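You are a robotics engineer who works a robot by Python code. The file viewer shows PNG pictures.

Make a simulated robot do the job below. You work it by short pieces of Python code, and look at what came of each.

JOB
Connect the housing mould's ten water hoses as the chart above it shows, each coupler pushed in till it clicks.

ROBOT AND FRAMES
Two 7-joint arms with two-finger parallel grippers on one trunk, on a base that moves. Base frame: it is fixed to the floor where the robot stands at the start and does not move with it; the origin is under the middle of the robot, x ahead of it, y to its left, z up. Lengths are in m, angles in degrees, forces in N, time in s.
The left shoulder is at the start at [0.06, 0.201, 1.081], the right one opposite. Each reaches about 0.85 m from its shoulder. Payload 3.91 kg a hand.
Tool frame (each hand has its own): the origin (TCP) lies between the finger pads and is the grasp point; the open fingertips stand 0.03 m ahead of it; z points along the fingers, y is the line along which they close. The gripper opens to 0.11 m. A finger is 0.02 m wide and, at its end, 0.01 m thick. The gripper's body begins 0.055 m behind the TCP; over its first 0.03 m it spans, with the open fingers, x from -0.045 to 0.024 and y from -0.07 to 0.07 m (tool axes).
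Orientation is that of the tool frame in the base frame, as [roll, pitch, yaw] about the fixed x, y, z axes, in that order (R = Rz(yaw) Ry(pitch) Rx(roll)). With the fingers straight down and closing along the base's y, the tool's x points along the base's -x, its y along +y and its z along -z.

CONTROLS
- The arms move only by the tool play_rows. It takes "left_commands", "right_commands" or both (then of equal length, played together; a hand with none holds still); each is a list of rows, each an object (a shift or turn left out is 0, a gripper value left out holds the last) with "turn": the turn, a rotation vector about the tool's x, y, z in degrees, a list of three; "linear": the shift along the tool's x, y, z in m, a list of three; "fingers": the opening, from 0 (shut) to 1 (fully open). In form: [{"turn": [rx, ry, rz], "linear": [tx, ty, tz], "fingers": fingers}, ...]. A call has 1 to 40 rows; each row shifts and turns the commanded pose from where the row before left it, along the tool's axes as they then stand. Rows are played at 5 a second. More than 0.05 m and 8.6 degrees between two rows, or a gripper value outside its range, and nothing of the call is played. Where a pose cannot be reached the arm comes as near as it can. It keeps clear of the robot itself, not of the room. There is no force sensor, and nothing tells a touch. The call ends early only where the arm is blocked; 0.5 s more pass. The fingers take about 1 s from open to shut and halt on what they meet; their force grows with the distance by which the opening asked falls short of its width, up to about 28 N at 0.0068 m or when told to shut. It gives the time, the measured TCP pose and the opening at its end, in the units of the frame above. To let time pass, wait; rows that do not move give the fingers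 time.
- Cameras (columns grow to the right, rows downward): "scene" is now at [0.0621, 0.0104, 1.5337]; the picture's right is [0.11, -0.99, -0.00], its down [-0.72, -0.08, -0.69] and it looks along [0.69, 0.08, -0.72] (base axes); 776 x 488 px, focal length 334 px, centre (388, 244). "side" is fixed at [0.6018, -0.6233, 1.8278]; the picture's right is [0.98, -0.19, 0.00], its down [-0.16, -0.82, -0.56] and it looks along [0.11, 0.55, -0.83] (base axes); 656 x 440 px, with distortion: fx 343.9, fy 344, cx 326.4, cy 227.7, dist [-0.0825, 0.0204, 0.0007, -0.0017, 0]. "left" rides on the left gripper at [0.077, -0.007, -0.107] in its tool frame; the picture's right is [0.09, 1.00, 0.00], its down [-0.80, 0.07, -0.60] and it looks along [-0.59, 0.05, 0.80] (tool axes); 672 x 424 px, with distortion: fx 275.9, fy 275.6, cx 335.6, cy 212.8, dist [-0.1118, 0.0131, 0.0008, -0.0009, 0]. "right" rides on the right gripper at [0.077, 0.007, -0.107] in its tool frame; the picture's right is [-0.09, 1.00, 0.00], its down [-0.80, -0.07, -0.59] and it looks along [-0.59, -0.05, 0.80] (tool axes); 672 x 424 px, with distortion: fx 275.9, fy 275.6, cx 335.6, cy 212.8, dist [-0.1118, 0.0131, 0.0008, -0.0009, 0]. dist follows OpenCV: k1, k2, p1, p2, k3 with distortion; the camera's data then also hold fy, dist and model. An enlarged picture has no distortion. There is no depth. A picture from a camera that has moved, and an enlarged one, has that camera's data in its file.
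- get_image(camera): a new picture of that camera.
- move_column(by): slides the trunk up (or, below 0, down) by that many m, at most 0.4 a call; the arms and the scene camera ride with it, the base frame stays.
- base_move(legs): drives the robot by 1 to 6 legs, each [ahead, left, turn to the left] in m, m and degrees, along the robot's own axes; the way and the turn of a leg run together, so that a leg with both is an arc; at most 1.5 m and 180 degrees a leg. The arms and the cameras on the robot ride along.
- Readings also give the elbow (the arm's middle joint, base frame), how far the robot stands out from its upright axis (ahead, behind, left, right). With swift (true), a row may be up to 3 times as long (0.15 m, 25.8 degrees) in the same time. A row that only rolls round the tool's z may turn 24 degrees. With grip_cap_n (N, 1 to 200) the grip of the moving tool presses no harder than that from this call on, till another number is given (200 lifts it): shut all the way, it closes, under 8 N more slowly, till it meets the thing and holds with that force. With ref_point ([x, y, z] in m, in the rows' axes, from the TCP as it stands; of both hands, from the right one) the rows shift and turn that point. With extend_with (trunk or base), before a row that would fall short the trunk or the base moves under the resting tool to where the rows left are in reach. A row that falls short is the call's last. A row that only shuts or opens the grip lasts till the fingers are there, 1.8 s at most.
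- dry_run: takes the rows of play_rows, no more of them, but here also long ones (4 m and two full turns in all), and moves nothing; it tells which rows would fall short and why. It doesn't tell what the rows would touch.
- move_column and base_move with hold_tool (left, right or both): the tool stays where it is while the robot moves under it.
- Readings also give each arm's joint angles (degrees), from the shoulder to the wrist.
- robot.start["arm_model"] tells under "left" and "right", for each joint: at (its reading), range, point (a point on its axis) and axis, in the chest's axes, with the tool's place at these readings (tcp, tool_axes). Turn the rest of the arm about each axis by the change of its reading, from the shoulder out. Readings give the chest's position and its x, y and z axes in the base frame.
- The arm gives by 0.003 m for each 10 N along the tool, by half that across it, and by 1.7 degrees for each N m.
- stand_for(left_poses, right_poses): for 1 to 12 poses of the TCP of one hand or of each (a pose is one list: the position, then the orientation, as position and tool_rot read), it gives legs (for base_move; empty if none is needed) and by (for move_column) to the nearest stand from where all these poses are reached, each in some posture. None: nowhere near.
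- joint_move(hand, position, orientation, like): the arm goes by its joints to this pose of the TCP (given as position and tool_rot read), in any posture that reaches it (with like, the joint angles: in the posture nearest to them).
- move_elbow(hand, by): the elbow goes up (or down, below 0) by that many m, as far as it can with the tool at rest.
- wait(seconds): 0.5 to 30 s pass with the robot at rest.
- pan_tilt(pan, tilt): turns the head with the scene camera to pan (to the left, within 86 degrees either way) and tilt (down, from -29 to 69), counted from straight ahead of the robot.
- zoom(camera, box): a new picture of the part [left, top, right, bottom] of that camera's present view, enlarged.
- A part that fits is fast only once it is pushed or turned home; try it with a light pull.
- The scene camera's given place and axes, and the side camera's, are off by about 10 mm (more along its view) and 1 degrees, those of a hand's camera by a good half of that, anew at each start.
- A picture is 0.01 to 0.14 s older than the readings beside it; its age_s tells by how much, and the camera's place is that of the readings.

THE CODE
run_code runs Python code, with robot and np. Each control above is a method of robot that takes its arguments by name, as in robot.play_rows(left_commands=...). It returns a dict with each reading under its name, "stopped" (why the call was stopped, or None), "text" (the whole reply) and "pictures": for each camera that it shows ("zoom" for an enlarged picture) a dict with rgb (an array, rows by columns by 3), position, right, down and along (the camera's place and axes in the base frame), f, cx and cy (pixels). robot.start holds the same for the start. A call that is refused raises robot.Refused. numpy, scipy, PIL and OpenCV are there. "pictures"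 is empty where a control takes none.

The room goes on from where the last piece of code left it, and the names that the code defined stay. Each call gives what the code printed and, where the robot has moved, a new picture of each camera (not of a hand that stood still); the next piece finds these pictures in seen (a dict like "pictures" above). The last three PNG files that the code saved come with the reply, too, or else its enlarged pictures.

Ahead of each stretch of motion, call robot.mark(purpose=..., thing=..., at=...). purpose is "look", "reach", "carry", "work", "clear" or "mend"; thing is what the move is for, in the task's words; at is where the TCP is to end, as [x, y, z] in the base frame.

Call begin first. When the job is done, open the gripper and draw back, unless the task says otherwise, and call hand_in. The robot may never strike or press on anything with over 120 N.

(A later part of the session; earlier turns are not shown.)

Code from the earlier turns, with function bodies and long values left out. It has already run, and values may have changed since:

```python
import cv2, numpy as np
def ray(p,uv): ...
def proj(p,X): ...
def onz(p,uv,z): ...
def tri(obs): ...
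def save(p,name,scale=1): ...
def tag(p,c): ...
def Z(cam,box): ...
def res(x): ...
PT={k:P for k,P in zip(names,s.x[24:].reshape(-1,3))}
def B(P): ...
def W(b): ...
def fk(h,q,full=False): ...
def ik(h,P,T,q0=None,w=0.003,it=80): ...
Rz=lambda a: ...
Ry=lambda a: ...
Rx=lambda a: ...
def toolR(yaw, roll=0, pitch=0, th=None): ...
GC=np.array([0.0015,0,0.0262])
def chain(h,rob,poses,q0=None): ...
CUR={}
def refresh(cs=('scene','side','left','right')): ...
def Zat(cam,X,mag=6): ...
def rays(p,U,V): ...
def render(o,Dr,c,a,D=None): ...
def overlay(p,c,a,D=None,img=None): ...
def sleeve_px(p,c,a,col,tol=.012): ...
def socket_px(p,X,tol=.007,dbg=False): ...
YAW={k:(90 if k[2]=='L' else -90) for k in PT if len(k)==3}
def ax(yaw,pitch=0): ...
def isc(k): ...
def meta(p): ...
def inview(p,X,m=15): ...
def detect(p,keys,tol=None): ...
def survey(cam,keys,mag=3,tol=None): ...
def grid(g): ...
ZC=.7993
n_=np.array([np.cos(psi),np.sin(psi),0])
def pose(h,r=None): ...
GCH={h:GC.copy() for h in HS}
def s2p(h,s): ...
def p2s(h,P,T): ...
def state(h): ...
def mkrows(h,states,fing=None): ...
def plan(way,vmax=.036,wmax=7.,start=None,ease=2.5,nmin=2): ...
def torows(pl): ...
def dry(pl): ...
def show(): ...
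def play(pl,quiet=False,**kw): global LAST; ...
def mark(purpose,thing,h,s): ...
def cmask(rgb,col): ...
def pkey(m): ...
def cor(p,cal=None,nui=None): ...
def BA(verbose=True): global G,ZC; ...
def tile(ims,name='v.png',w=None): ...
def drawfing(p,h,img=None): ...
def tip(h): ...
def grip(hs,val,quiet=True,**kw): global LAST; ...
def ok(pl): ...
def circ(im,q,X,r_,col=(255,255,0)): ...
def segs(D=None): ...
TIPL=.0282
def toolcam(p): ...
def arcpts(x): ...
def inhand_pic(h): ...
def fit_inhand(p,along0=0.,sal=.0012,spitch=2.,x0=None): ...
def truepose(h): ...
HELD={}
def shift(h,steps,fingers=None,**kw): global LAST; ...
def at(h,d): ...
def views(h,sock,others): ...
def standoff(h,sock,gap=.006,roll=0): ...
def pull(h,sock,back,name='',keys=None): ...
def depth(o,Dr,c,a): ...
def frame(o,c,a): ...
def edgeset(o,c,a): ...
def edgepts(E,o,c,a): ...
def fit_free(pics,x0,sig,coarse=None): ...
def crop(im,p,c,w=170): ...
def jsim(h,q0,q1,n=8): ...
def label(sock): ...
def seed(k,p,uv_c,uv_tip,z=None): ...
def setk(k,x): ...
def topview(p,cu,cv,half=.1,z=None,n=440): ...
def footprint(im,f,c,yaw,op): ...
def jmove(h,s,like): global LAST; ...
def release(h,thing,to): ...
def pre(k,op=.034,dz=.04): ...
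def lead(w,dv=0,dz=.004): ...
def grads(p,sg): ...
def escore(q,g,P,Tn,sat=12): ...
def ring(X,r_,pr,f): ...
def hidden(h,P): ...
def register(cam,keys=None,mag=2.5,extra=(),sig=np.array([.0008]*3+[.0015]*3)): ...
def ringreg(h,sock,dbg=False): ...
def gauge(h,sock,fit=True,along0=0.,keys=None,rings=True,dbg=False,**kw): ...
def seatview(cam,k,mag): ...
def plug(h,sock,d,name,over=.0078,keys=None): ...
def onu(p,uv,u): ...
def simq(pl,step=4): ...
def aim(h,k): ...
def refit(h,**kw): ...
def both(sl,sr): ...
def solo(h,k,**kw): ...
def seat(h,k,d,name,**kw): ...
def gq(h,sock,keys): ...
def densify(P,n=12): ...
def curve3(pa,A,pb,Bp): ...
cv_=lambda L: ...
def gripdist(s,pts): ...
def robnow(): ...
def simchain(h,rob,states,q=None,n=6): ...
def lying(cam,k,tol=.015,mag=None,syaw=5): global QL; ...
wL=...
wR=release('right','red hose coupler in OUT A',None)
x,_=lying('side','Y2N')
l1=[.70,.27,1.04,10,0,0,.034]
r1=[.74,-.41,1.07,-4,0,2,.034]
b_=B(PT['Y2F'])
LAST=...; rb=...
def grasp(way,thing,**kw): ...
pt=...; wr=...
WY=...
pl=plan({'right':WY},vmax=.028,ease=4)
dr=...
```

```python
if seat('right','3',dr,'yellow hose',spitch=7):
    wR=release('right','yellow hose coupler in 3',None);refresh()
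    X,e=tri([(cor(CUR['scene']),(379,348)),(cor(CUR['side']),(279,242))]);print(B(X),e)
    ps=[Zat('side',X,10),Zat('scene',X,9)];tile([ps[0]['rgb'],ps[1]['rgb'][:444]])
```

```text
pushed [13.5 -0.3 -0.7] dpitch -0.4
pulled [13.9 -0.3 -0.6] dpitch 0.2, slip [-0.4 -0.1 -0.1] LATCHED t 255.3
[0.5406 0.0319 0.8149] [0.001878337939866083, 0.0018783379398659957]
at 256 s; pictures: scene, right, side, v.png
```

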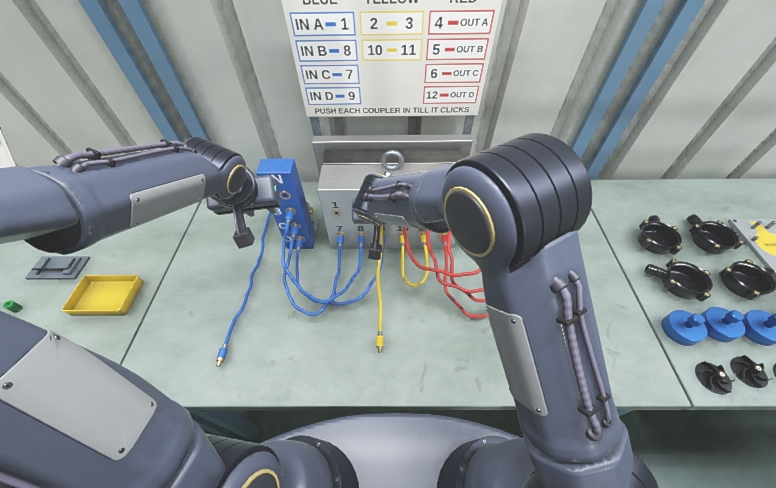

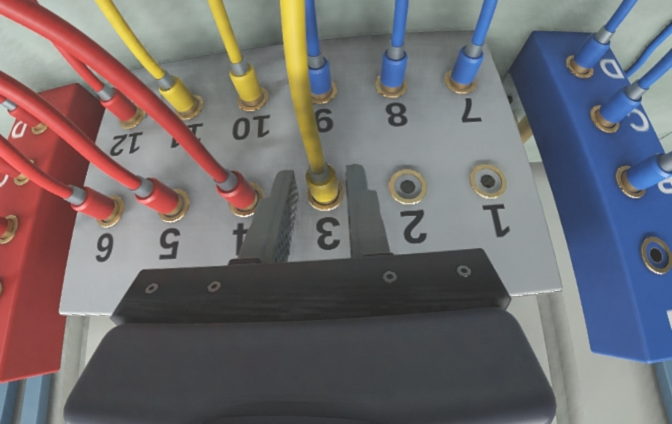

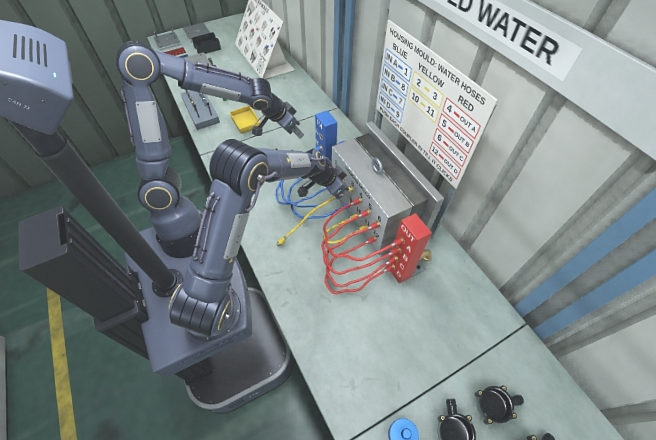

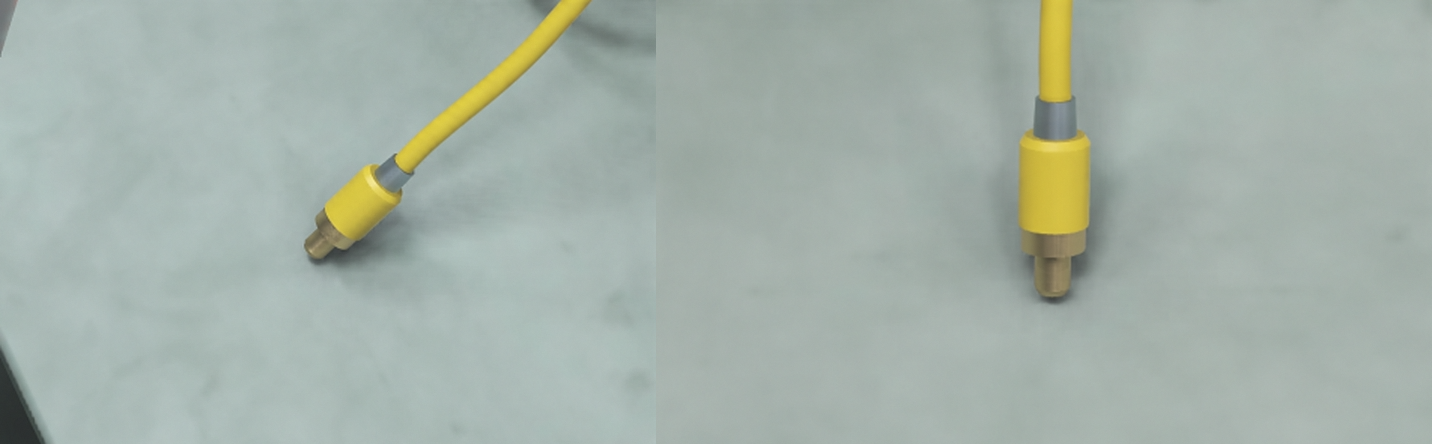

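```python
q0,q1=cor(ps[0]),cor(ps[1])
C,_=tri([(q0,(363,202)),(q1,(399,186))]);Tp,_=tri([(q0,(313,252)),(q1,(397,296))]);dd=B(Tp)-B(C);print(B(C),dd)
x0=np.r_[B(C),np.degrees(np.arctan2(dd[1],dd[0]))%360,np.degrees(np.arcsin(dd[2]/np.linalg.norm(dd)))]
xy,s_=fit_free(ps,x0,[.002,.002,.002,4,6]);print(x0,xy,s_);PT['Y2N']=W(xy[:3]);YAW['Y2N']=xy[3]
tile([crop(overlay(p,W(xy[:3]),ax(xy[3],xy[4])),p,W(xy[:3])) for p in ps])
wr=np.r_[xy[:3]+[0,0,.04],xy[3],0,xy[4],.032]
WY=[wR,[.70,.03,1.02,35,0,-2,.032],[.605,.04,.985,115,0,-16,.032],np.r_[xy[:3]+[.005,0,.085],xy[3]-8,0,xy[4]+2],wr]
q=simchain('right',rb,[state('right')]+WY+[np.r_[xy[:3],xy[3],0,xy[4]]])
WY2=[[.572,.045,.875,168,0,-24],[.615,.11,.95,125,0,-8],[.69,.15,.975,72,0,0],[.75,.118,.965,26,0,0],[.775,.085,.951,4,0,0],[.7875,.081,.946,0,0,0]]
simchain('right',rb,[np.r_[xy[:3],xy[3],0,xy[4]]]+WY2,q)
pl=plan({'right':WY},vmax=.034,wmax=7.8);print(len(pl['right']),ok(pl))
```

```text
[0.5531 0.0294 0.8214] [-0.0208  0.0006 -0.018 ]
[  0.5531   0.0294   0.8214 178.2257 -40.7382] [  0.5543   0.0294   0.8219 178.1594 -38.3927] 0.661274968730993
right [ 0.78  0.03  0.99 -0.05 -0.08  5.4 ] [-48.  47. -20.  91. -43.  31.  65.] err 0.000 [ 0.44 -0.11  1.36]
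right [ 0.7   0.03  1.02 35.    0.   -2.  ] [-27.  32.   6. 102. -34.  33.  20.] err 0.000 [ 0.43 -0.23  1.38]
right [  0.6    0.04   0.98 115.     0.   -16.  ] [ -8.  42.  36.  97. -30.  60. -58.] err 0.000 [ 0.5  -0.27  1.33]
right [  0.56   0.03   0.91 170.16   0.   -36.39] [-16.  48.  35. 113. -58.  56. -80.] err 0.000 [ 0.51 -0.22  1.32]
right [  0.55   0.03   0.86 178.16   0.   -38.39] [-18.  53.  30. 116. -69.  49. -79.] err 0.000 [ 0.53 -0.2   1.3 ]
right [  0.55   0.03   0.82 178.16   0.   -38.39] [-19.  59.  26. 116. -76.  45. -73.] err 0.000 [ 0.54 -0.18  1.28]
right [  0.57   0.04   0.88 168.     0.   -24.  ] [-10.  58.  36. 102. -51.  59. -91.] err 0.000 [ 0.55 -0.22  1.27]
right [  0.62   0.11   0.95 125.     0.    -8.  ] [ -9.  57.  39.  87. -30.  60. -67.] err 0.000 [ 0.55 -0.23  1.27]
right [ 0.69  0.15  0.98 72.    0.    0.  ] [-20.  50.  23.  88. -27.  35. -20.] err 0.000 [ 0.51 -0.2   1.31]
right [ 0.75  0.12  0.96 26.    0.    0.  ] [-44.  51. -11.  86. -27.  28.  31.] err 0.000 [ 0.46 -0.11  1.34]
right [0.78 0.08 0.95 4.   0.   0.  ] [-51.  57. -23.  82. -25.  32.  51.] err 0.000 [ 0.45 -0.07  1.33]
right [0.79 0.08 0.95 0.   0.   0.  ] [-51.  59. -24.  79. -24.  34.  53.] err 0.000 [ 0.45 -0.06  1.32]
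30 True
at 256 s; pictures: scene, side, v.png
```

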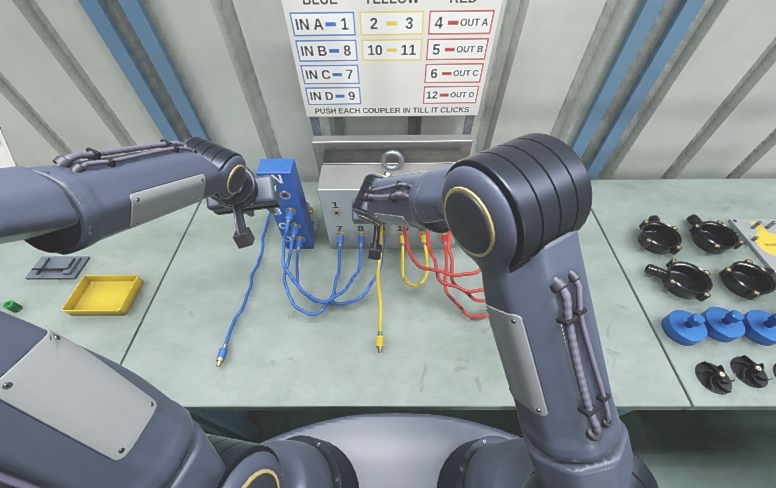

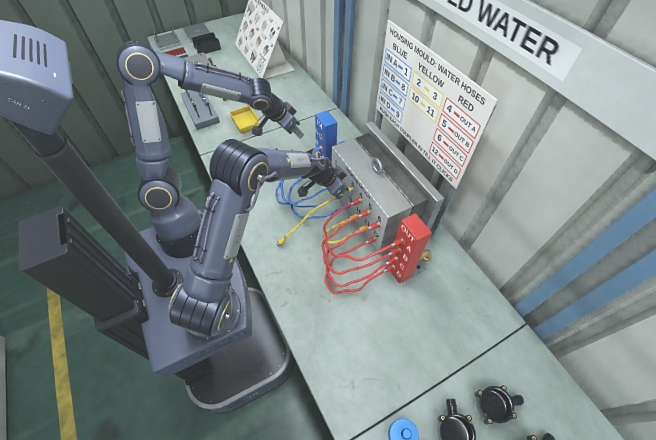

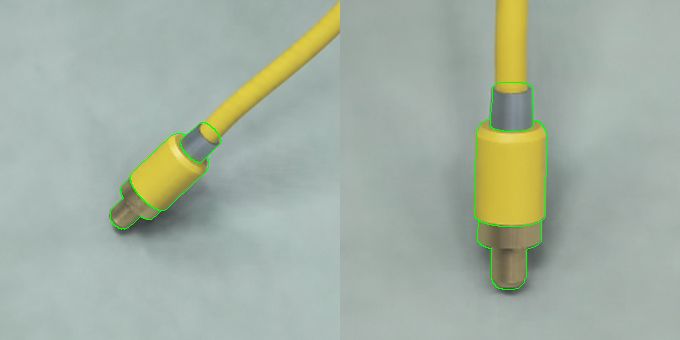

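```python
pl=plan({'right':WY,'left':[None,[.745,.33,1.03,4,0,1],[.775,.40,1.005,-6,0,3],[.79,.42,.99,-10,0,4],[.795,.42,.985,-10,0,4]]},vmax=.034,wmax=7.8);simq(pl)
if ok(pl):
    mark('reach','yellow hose, free coupler','right',wr);r=play(pl);refresh();register('right')
    p=Zat('right',PT['Y2N'],3.5);x,s_=fit_free([p],xy,[.002,.002,.002,2,2]);print(x,s_,(x-xy).round(4))
    ps=[Zat('side',PT['Y2N'],10)];x2,s2=fit_free(ps,xy,[.001,.001,.001,2,2]);print(x2-xy,s2)
    tile([drawfing(p,'right',overlay(p,W(x[:3]),ax(x[3],x[4]))),drawfing(ps[0],'right',overlay(ps[0],W(x2[:3]),ax(x2[3],x2[4])))])
```

```text
right min [-48.  31. -20.  88. -68.  26. -80.] max [ -8.  54.  36. 116. -24.  64.  65.] end [-19.  53.  29. 116. -68.  48. -79.] err 0.0001
left min [ -9.  15. -10.  85. -37.  29. -41.] max [ 35.  28.  11. 106.  -2.  33.  31.] end [ 34.  28.  11.  85.  -2.  32. -41.] err 0.0001
t 263.1 rows 29
left [ 0.7945  0.4209  0.9854 -9.9003 -0.      3.7   ] open 0.0329 q [33.4, 27.9, 10.4, 85.2, -2.4, 32.0, -40.0] elb [0.4  0.38 1.33]
right [  0.5558   0.0317   0.8621 178.0357  -0.1265 -38.5999] open 0.0323 q [-18.8, 52.3, 28.8, 116.2, -68.3, 47.8, -79.1] elb [ 0.52 -0.2   1.3 ]
[  0.5545   0.0303   0.8222 178.4373 -38.1517] 0.520327551010191 [0.0003 0.0009 0.0003 0.278  0.241 ]
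[-0.0008 -0.0006 -0.0004  2.1637 -1.3527] 0.0663926303025026
at 263 s; pictures: scene, right, left, side, v.png
```

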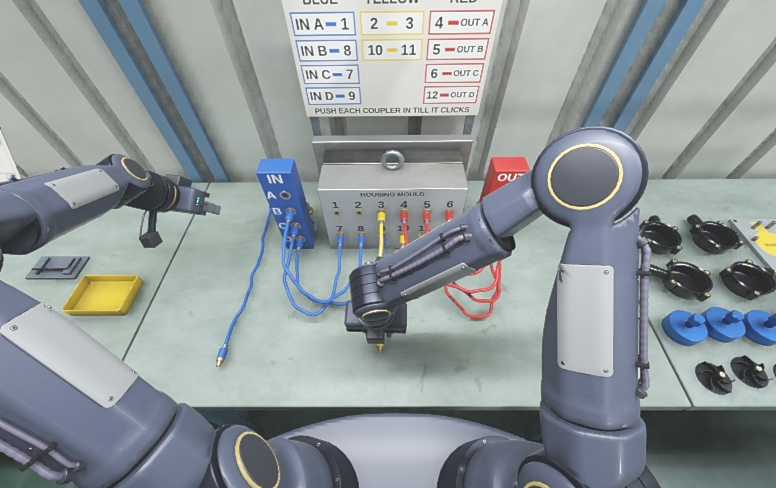

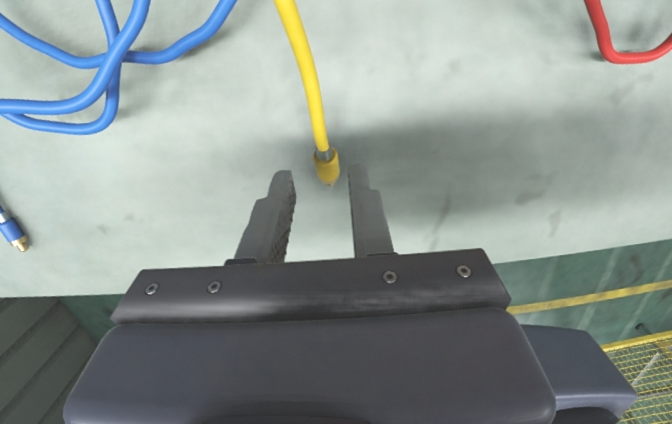

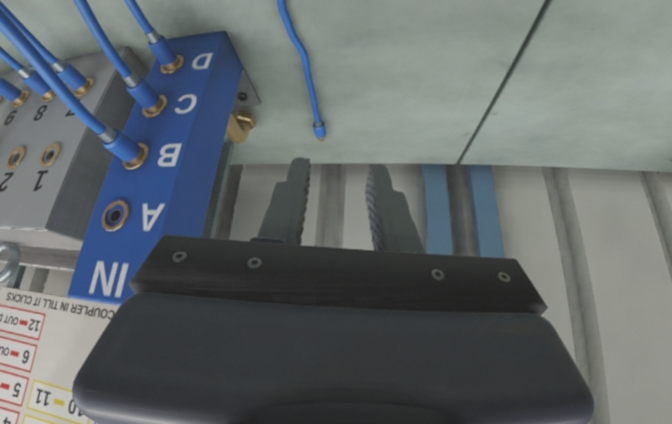

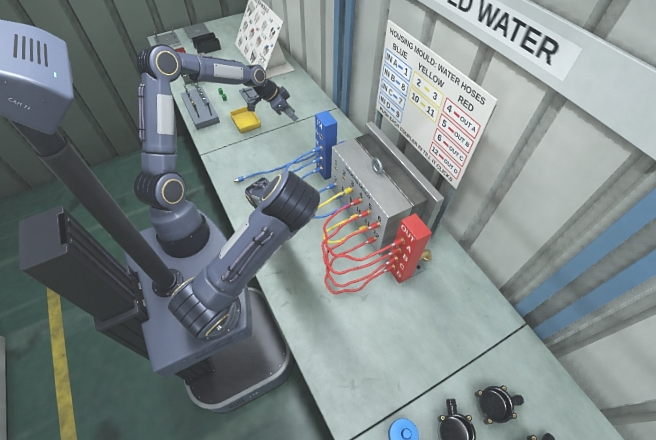

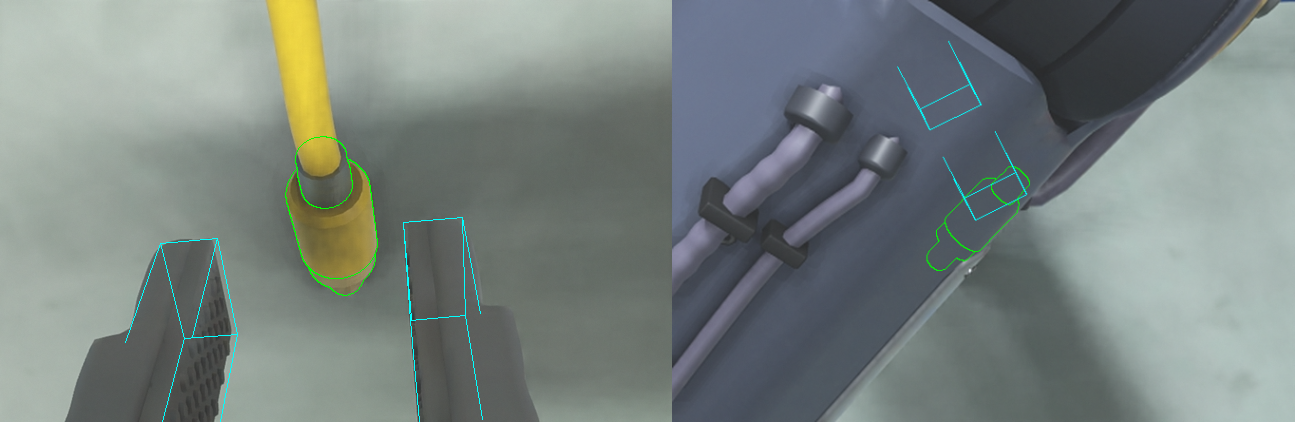

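```python
wr=np.array([.5546,.030,.8212,178.2,0,-38.3])
if grasp({'right':wr},'yellow hose, free coupler',spitch=4):
    wr=standoff('right','2')
    WY2=[[.55,.055,.875,166,0,-22],[.575,.138,.948,125,0,-6],[.668,.172,.972,72,0,0],[.75,.122,.965,26,0,0],np.array(wr)+[-.013,.004,.004,4,0,0],wr]
    pl=plan({'right':WY2},vmax=.028,wmax=7.5);simq(pl)
    if ok(pl):
        mark('carry','yellow hose coupler to 2','right',wr);r=play(pl);dr=solo('right','2',spitch=4)
```

```text
right open 0.0151 z 0.8223 [ 0.23 -0.38 -0.97 -0.15 -0.16] q0.57
right min [-52.  49. -26.  79. -76.  27. -87.] max [-11.  59.  40. 116. -21.  61.  52.] end [-52.  59. -26.  79. -21.  33.  52.] err 0.0001
t 271.2 rows 28
left [ 0.7945  0.4209  0.9854 -9.9003 -0.      3.7   ] open 0.0329 q [33.3, 27.9, 10.3, 85.3, -2.5, 31.9, -39.9] elb [0.4  0.38 1.33]
right [ 0.789   0.0782  0.9443 -0.1503 -0.0863  0.3   ] open 0.0152 q [-52.3, 59.4, -27.4, 80.1, -19.2, 32.1, 50.1] elb [ 0.45 -0.05  1.32]
right->2: tip-socket mm [-4.59 -1.82 -2.48] yaw -0.9 pitch 0.3 | inhand [ 0.4 -0.2 -1.4  0.2 -0.8] q0.56 | ref ['1', 'IA'] res 0.06 rings ['2', '1', '3', '8', '7'] [-0.3  0.  -0.2] | true-read [-0.4  1.1 -0.4]
at 271 s; pictures: scene, right, side, v.png
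```

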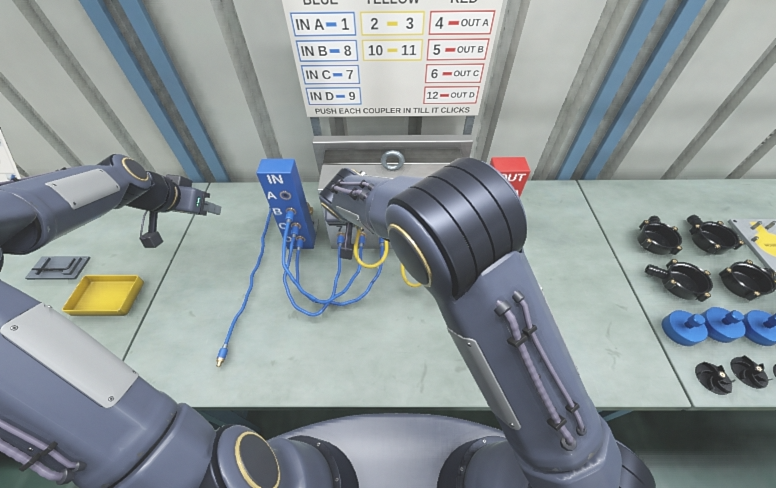

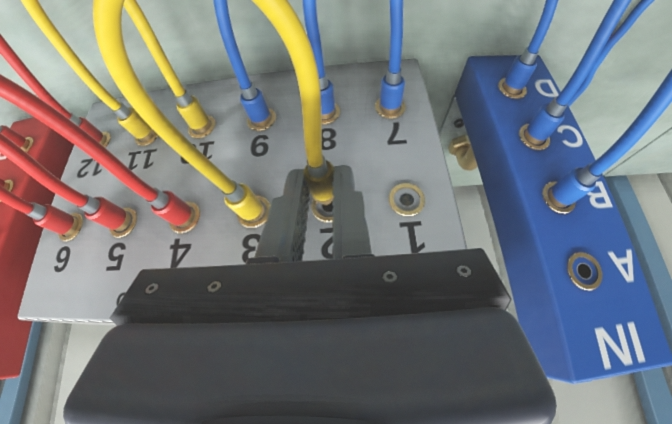

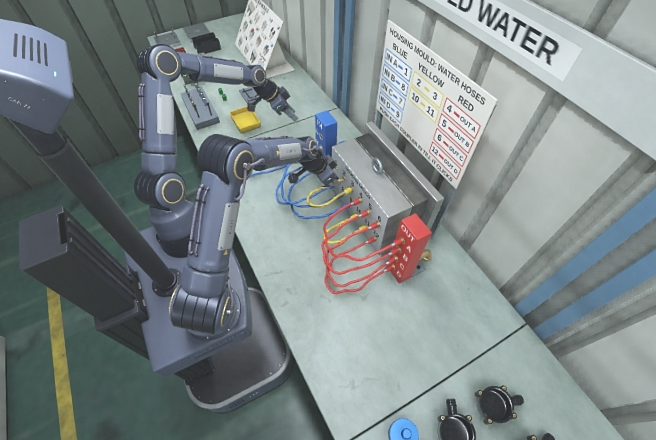

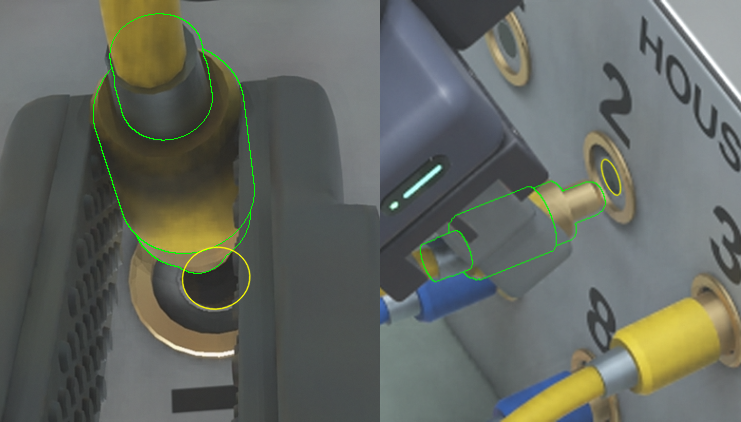

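```python
if seat('right','2',dr,'yellow hose',spitch=4):
    wR=release('right','yellow hose coupler in 2',None);refresh()
    x,_=lying('scene','B1F');setk('B1F',x);x,_=lying('side','B1N');setk('B1N',x)
    b_=B(PT['B1F']);wl=np.array([b_[0],b_[1],ZC+.04,YAW['B1F']-4,0,5,.036])
    pl=plan({'left':[[.83,.415,.975,-10,0,4],[.90,.40,.945,-9,0,5],[.968,.372,.885,-7,0,5],wl],'right':[wR,[.71,.0,1.06,0,0,-3,.034],[.665,-.17,1.085,0,0,-9,.04],[.655,-.21,1.09,0,0,-10,.04]]},vmax=.034);simq(pl)
    if ok(pl):
        mark('reach','blue hose for IN A - 1','left',wl);r=play(pl);wl,im=aim('left','B1F');refresh(('side','scene'));tile([im,Zat('side',W([.88,.33,.98]),5),Zat('scene',W([.88,.33,.98]),4)])
```

```text
right->2: tip-socket mm [-4.45 -1.23 -1.02] yaw -0.0 pitch -0.4 | inhand [-0.  -0.3 -1.  -0.4  0.1] q0.55 | ref ['1', 'IA'] res 0.07 rings ['2', '1', '3', '8', '7'] [-0.2  0.  -0.2] | true-read [ 0.4 -0.8 -0.7]
pushed [ 6.4  2.6 -2.7] dpitch -2.2
NOT HOME, overshoot 0.0078
at 274 s; pictures: scene, right, side, 1147_zoom.png, 1148_zoom.png, 1149_zoom.png
```

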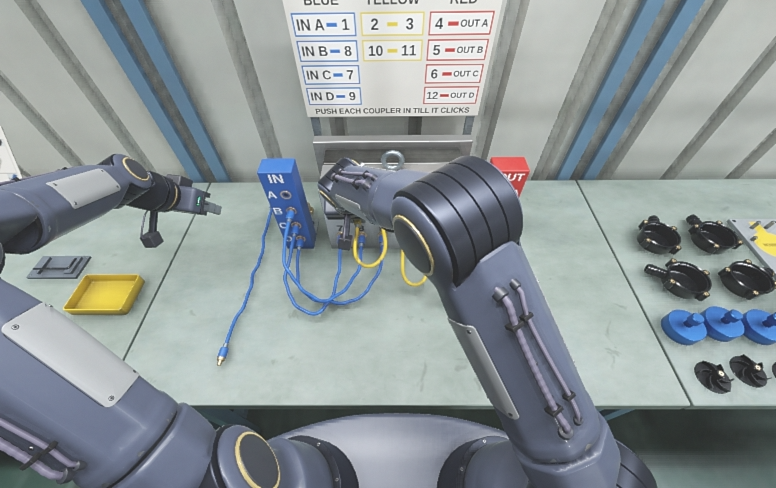

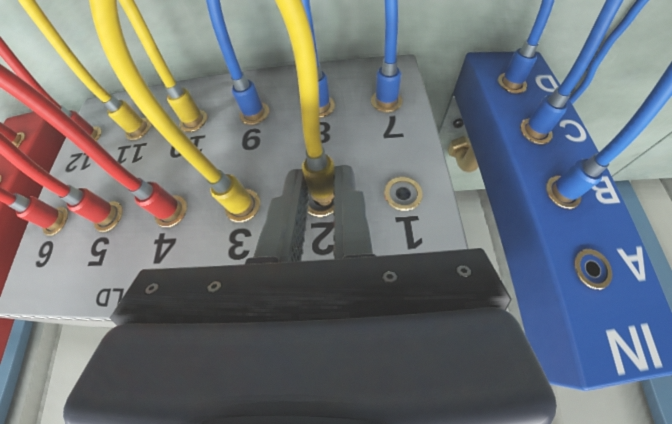

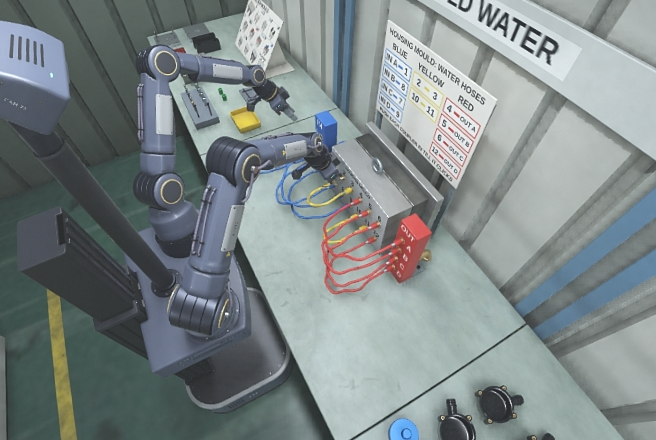

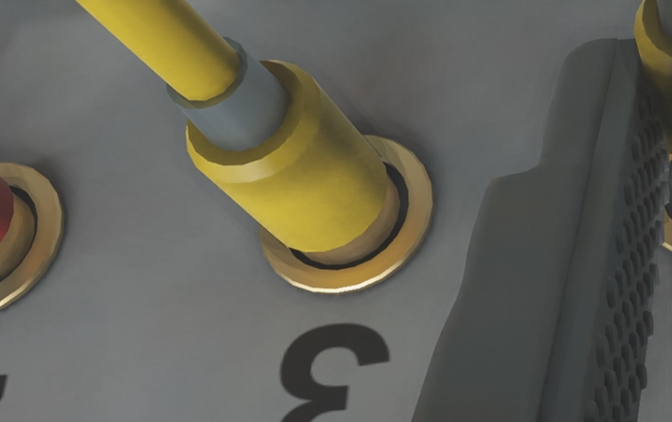

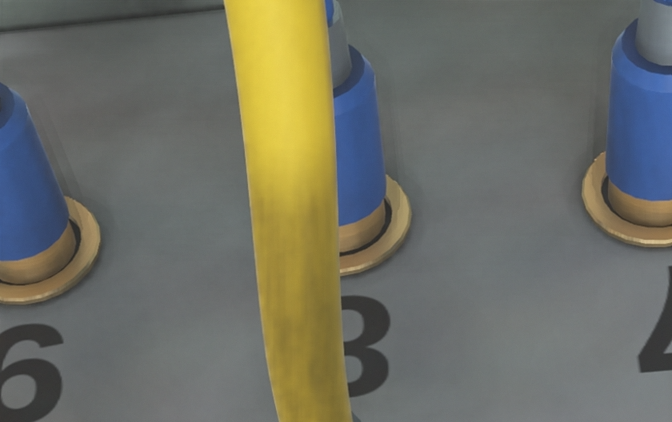

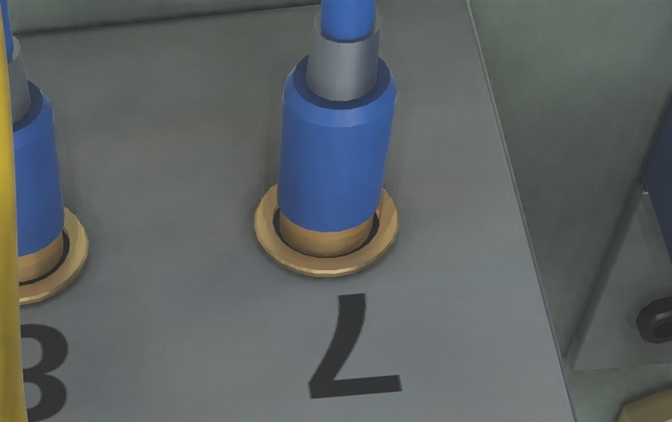

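```python
refresh();print(state('right'),LAST['right_opening'])
p=inhand_pic('right');z=Zat('right',PT['2']-.02*n_,4.5);zs=Zat('side',PT['2']-.012*n_,18);zl=Zat('left',PT['2']-.015*n_,8)
im=zs['rgb'].copy();circ(im,cor(zs),PT['2'],.0048)
tile([z['rgb'][:,150:520],im[:,100:560],zl['rgb'][:,:400]])
```

```text
[ 0.7996  0.0848  0.9445 -0.0504 -0.2653 -2.0997] 0.0157
at 274 s; pictures: v.png
```

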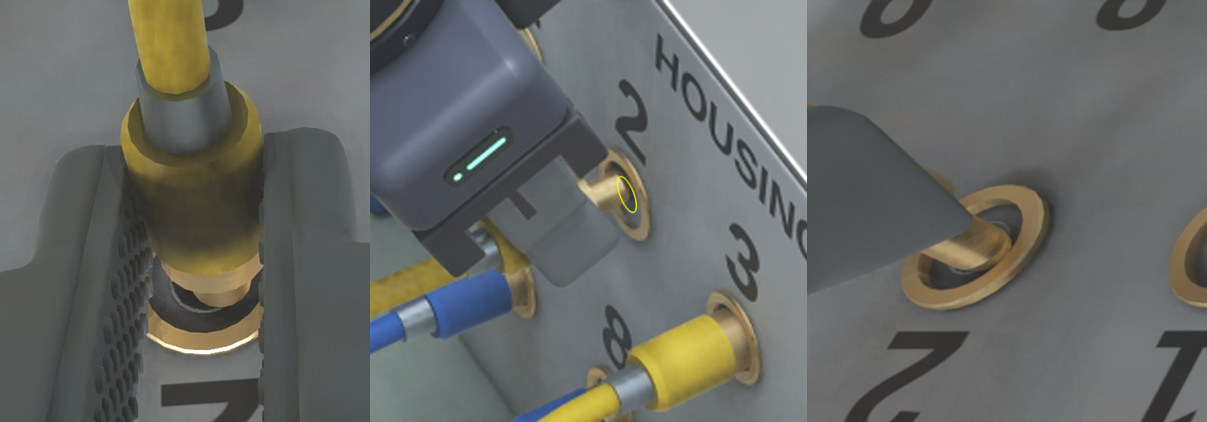

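```python
robot.mark(purpose='mend',thing='yellow hose coupler at 2',at=at('right',[-.005,-.002,0]))
shift('right',[[-.006,0,0],[-.006,-.001,0],[-.005,-.001,0]]);print(state('right'),LAST['right_opening'])
refresh();register('left');register('right',['1','IA'])
P,T=truepose('right');c0=B(P+T@HELD['right'][0])
ps=[Zat('right',P+T@GC,4.5),Zat('side',P+T@GC,16),Zat('left',P+T@GC,7)]
best=None
for al in (-.004,-.007):
  for pt in (3,10):
    x,c,a,s_,im=fit_inhand(inhand_pic('right'),al,sal=.003,spitch=10);print((x*[1e3,1e3,1e3,1,1]).round(2),s_)
    if best is None or s_>best[0]:best=(s_,x,c,a)
    break
HELD['right']=(best[2],best[3],best[1]);c=P+T@best[2];a=T@best[3];print('tip',(B(c+a*TIPL)-B(PT['2']))*1e3)
tile([crop(overlay(p,c,a),p,c+a*.008,200) for p in ps])
```

```text
[ 0.7957  0.0791  0.9473 -0.1003  0.1729  0.2002] 0.0153
[-4.23 -0.42 -1.72  4.93 -0.67] 0.5754835227170261
[-5.16 -0.34 -1.21  4.65 -0.72] 0.556415421312938
tip [-1.8607 -2.1179  1.8373]
at 275 s; pictures: scene, right, side, v.png
```

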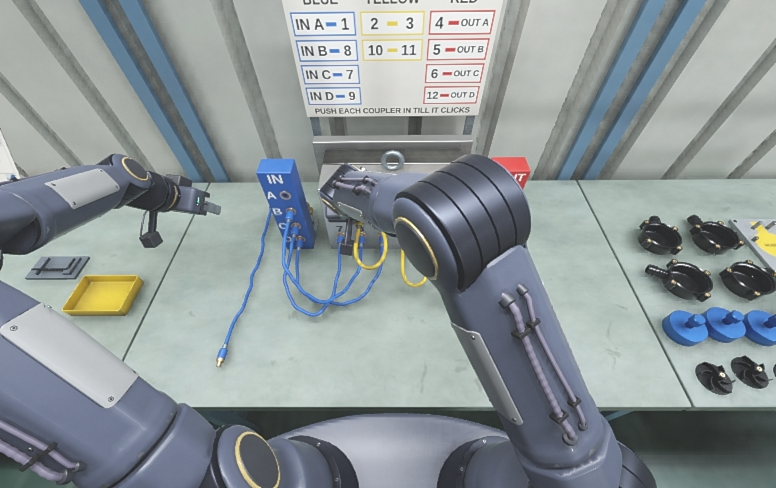

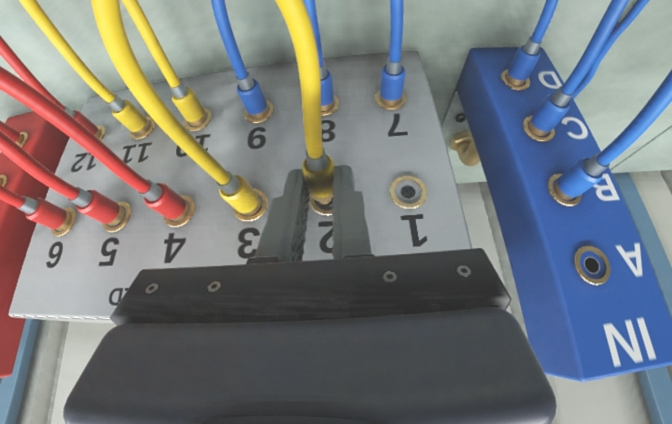

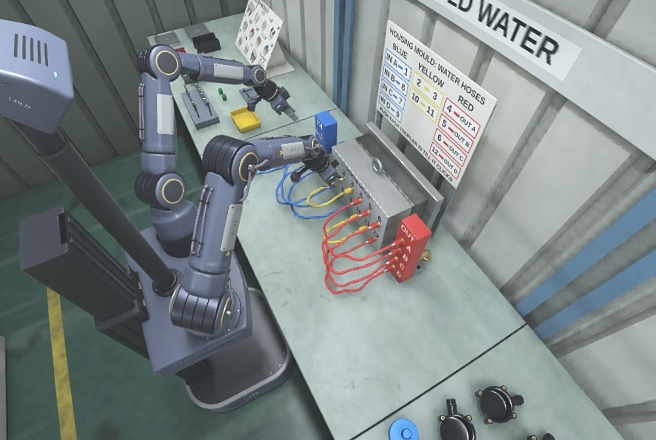

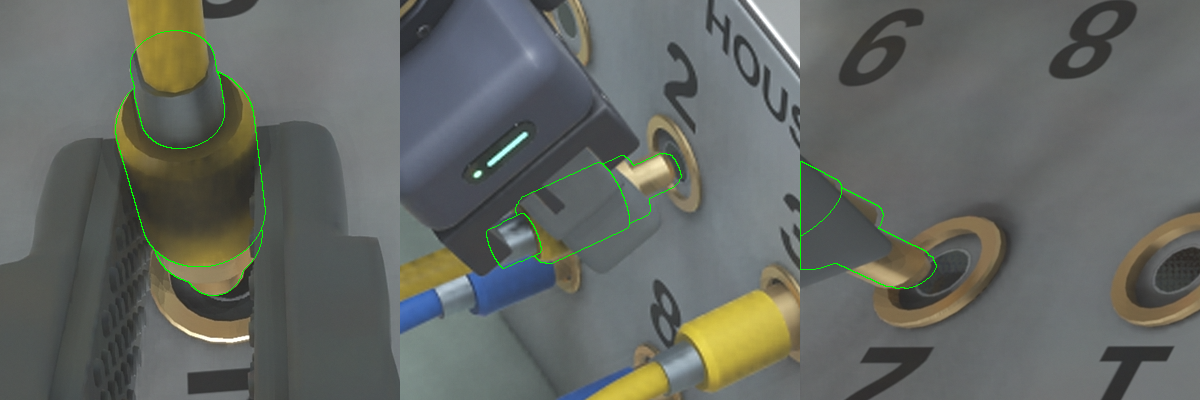

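```python
def gauge2():
    return gauge('right','2',along0=-.0047,sal=.0006,spitch=10)[0]
d=gauge2();c,a,x=HELD['right'];GCH['right']=c+a*TIPL;s=state('right')
w=s+[-.0035-d[0],-d[1],-d[2],0,0,-x[3]-s[5]]
robot.mark(purpose='mend',thing='yellow hose coupler at 2',at=[float(v) for v in s2p('right',w)[0]])
play(plan({'right':[w]},nmin=3),quiet=True);GCH['right']=c.copy()
d=gauge2();refresh(('side',));views('right','2',[('side',20),('left',8)])
```

```text
right->2: tip-socket mm [-2.5  -1.93  1.77] yaw -0.9 pitch 4.8 | inhand [-4.7 -0.4 -1.5  4.8 -0.7] q0.58 | ref ['1', 'IA'] res 0.06 rings ['2', '1', '3', '8', '7'] [-0.2  0.2 -0.3] | true-read [ 0.3  0.3 -1.4]
right->2: tip-socket mm [-4.02  0.49  1.28] yaw -1.0 pitch -0.2 | inhand [-4.7 -0.4 -1.5  4.7 -0.6] q0.62 | ref ['1', 'IA'] res 0.12 rings ['2', '1', '3', '8', '7'] [-0.  -0.   0.1] | true-read [0.2 0.4 0.8]
at 276 s; pictures: scene, right, side, v.png
```

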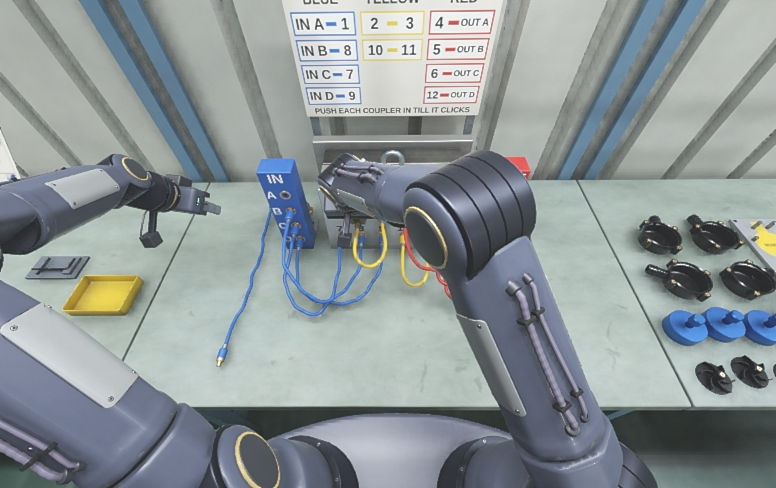

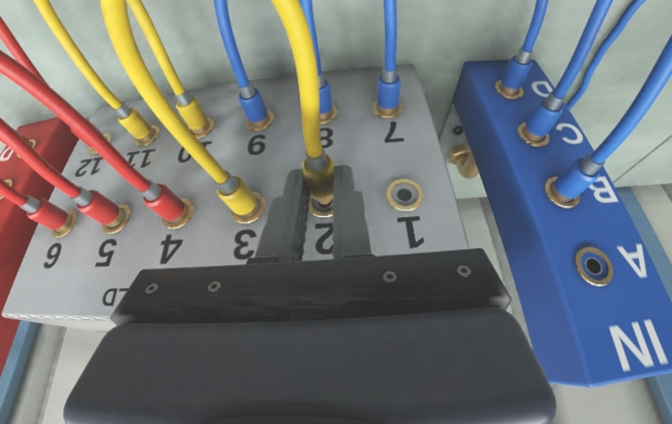

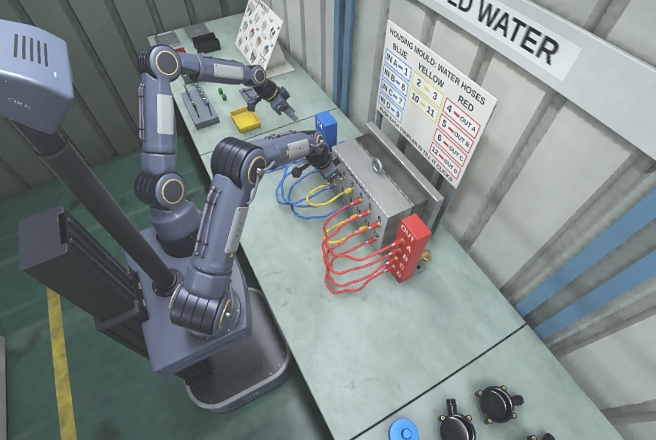

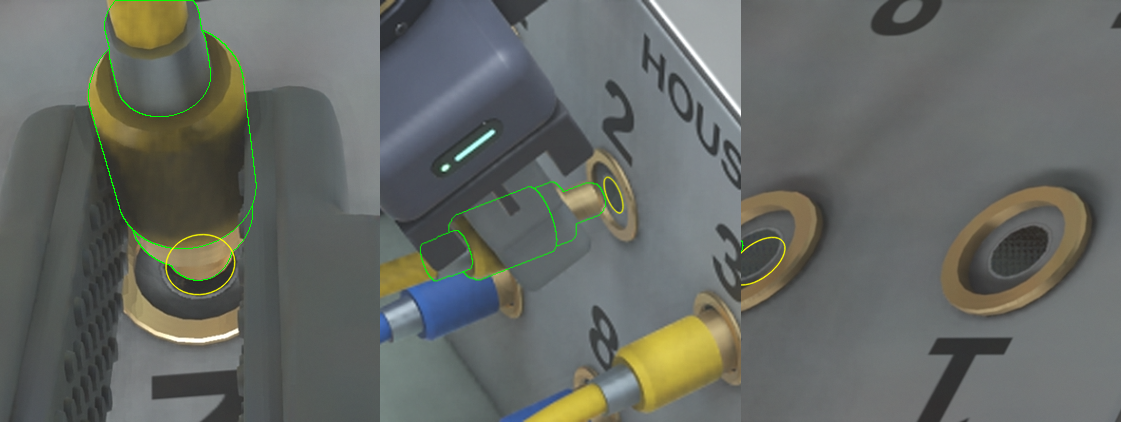

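```python
robot.mark(purpose='mend',thing='yellow hose coupler into 2',at=at('right',[.008,0,0]))
shift('right',[[.001,-.0006,-.0012],[.0015,0,0]]);d=gauge2()
if np.abs(d[1:]).max()<.0012:
    shift('right',[[.001,-d[1]*.7-.0001,-d[2]*.7],[(-d[0]+.003)/2,0,0],[(-d[0]+.003)/2,0,0]]);d=gauge2()
refresh(('side',));views('right','2',[('side',20)])
```

```text
right->2: tip-socket mm [-2.64 -1.16 -0.8 ] yaw -1.1 pitch -0.2 | inhand [-4.6 -0.4 -1.5  4.8 -0.7] q0.59 | ref ['1', 'IA'] res 0.10 rings ['2', '1', '3', '8', '7'] [-0.1 -0.1 -0.2] | true-read [ 0.1 -0.1 -0.8]
right->2: tip-socket mm [ 2.61 -0.16 -0.8 ] yaw -1.3 pitch -1.4 | inhand [-4.8 -0.4 -1.4  3.7 -0.8] q0.58 | ref ['1', 'IA'] res 0.03 rings ['2', '1', '3', '8', '7'] [ 0.   0.  -0.3] | true-read [-1.2 -0.7  0.1]
at 277 s; pictures: scene, right, side, v.png
```

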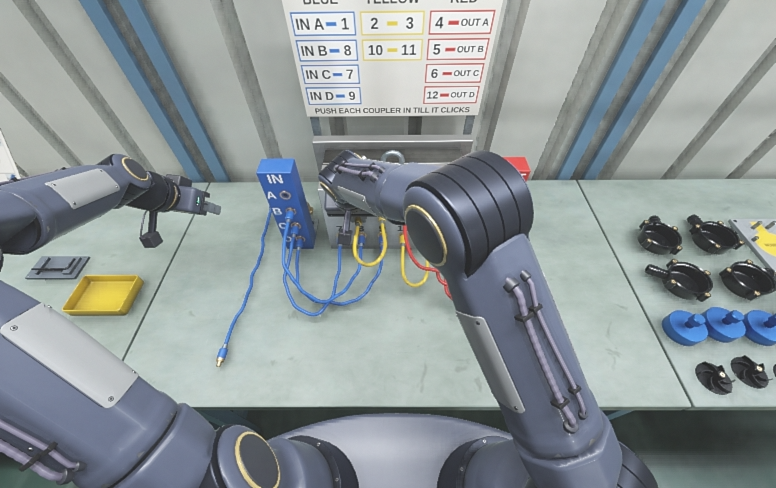

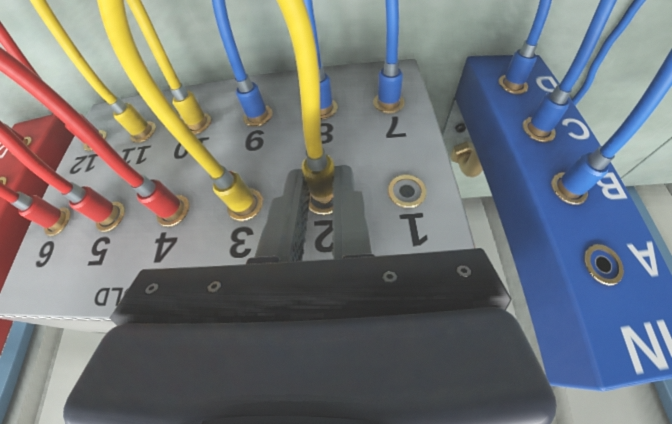

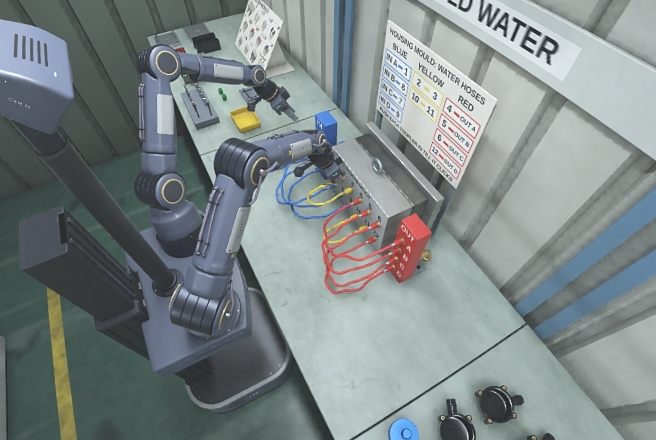

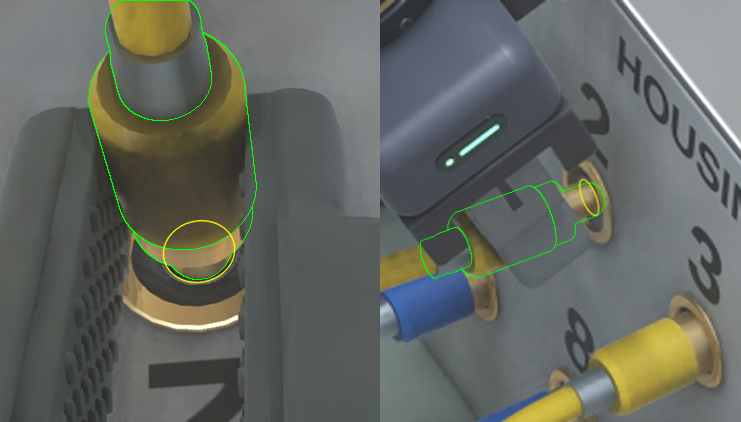

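```python
robot.mark(purpose='work',thing='yellow hose coupler into 2',at=at('right',[.0085,0,0]));s0=state('right')
shift('right',[[.003,0,.0001]]*2);d=gauge2();print(state('right')-s0)
if d[0]>.005:
    shift('right',[[.0027,0,0]]*3);d=gauge2();print(state('right')-s0)
refresh(('side','left'));register('left');tile([seatview('side','2',20),seatview('left','2',8),seatview('right','2',4)])
```

```text
right->2: tip-socket mm [6.58 0.42 5.01] yaw -0.5 pitch 6.1 | inhand [-4.5 -0.2  0.2 11.6 -0.1] q0.62 | ref ['1', 'IA'] res 0.11 rings ['2', '1', '3', '8', '7'] [-0.3 -0.1  0.2] | true-read [-0.5 -0.7  0.3]
[ 0.003  -0.      0.0003 -0.0005 -0.1835 -0.3995]
right->2: tip-socket mm [11.44  0.41  5.86] yaw -0.5 pitch 7.1 | inhand [-4.8 -0.1  0.8 13.2 -0.1] q0.58 | ref ['1', 'IA'] res 0.09 rings ['2', '1', '3', '8', '7'] [ 0.1 -0.1 -0.3] | true-read [ 1.2 -0.9  0.2]
[ 0.0064  0.0001  0.0001 -0.0007 -0.1853 -0.8995]
at 279 s; pictures: scene, right, side, v.png
```

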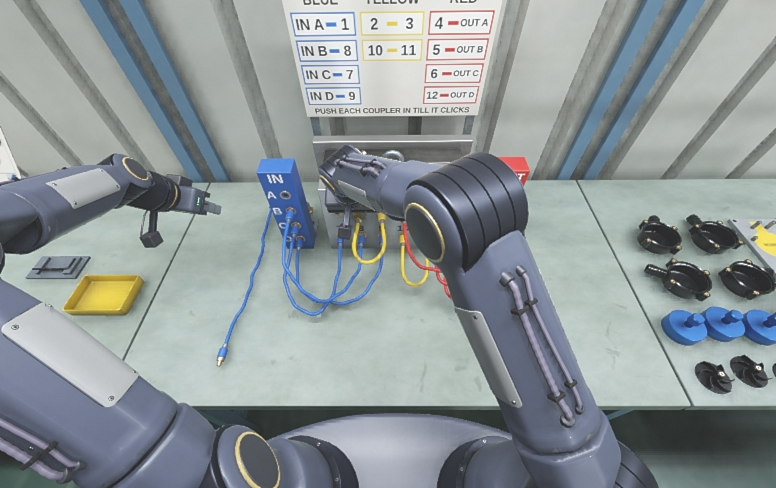

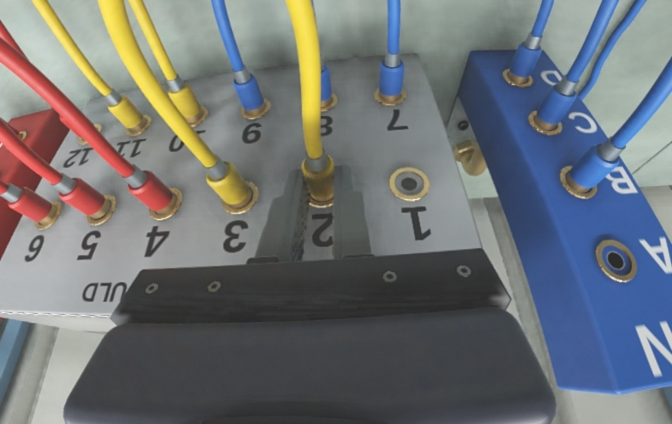

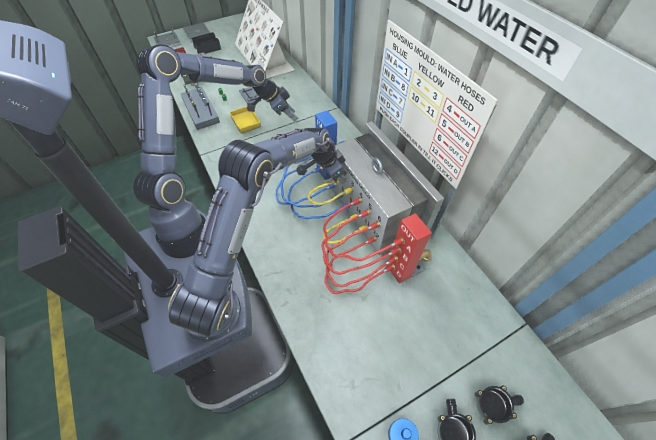

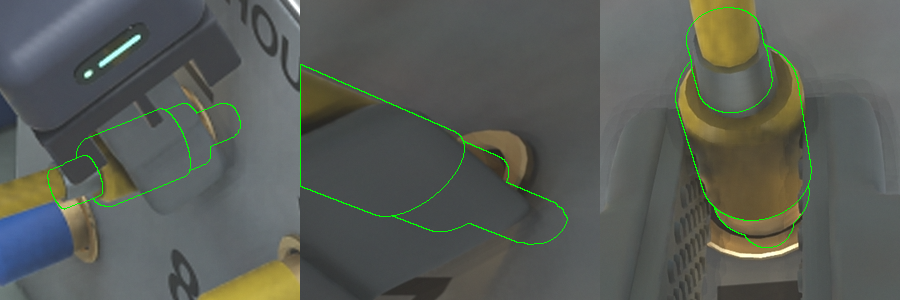

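```python
x=np.array([-.0047,-.0004,-.0014,4.3,-.7]);_,_,_,c,a=arcpts(x);HELD['right']=(c,a,x)
dA=gq('right','2',None);iA=inhand_pic('right');sA=state('right')
robot.mark(purpose='work',thing='light pull on yellow hose coupler in 2',at=at('right',[0,0,0]))
shift('right',[[-.0112/3,0,0]]*3);dB=gq('right','2',None);iB=inhand_pic('right');print(dA*1e3,dB*1e3,state('right')-sA)
refresh(('side',));tile([iA['rgb'][60:360,190:490],iB['rgb'][60:360,190:490],seatview('side','2',20),seatview('side','3',20)])
```

```text
[12.2583 -0.1387 -0.6843] [12.0306 -0.1511 -0.3579] [ 0.0007  0.0005 -0.0009  0.2011  0.3674  1.2994]
at 279 s; pictures: scene, side, v.png
```

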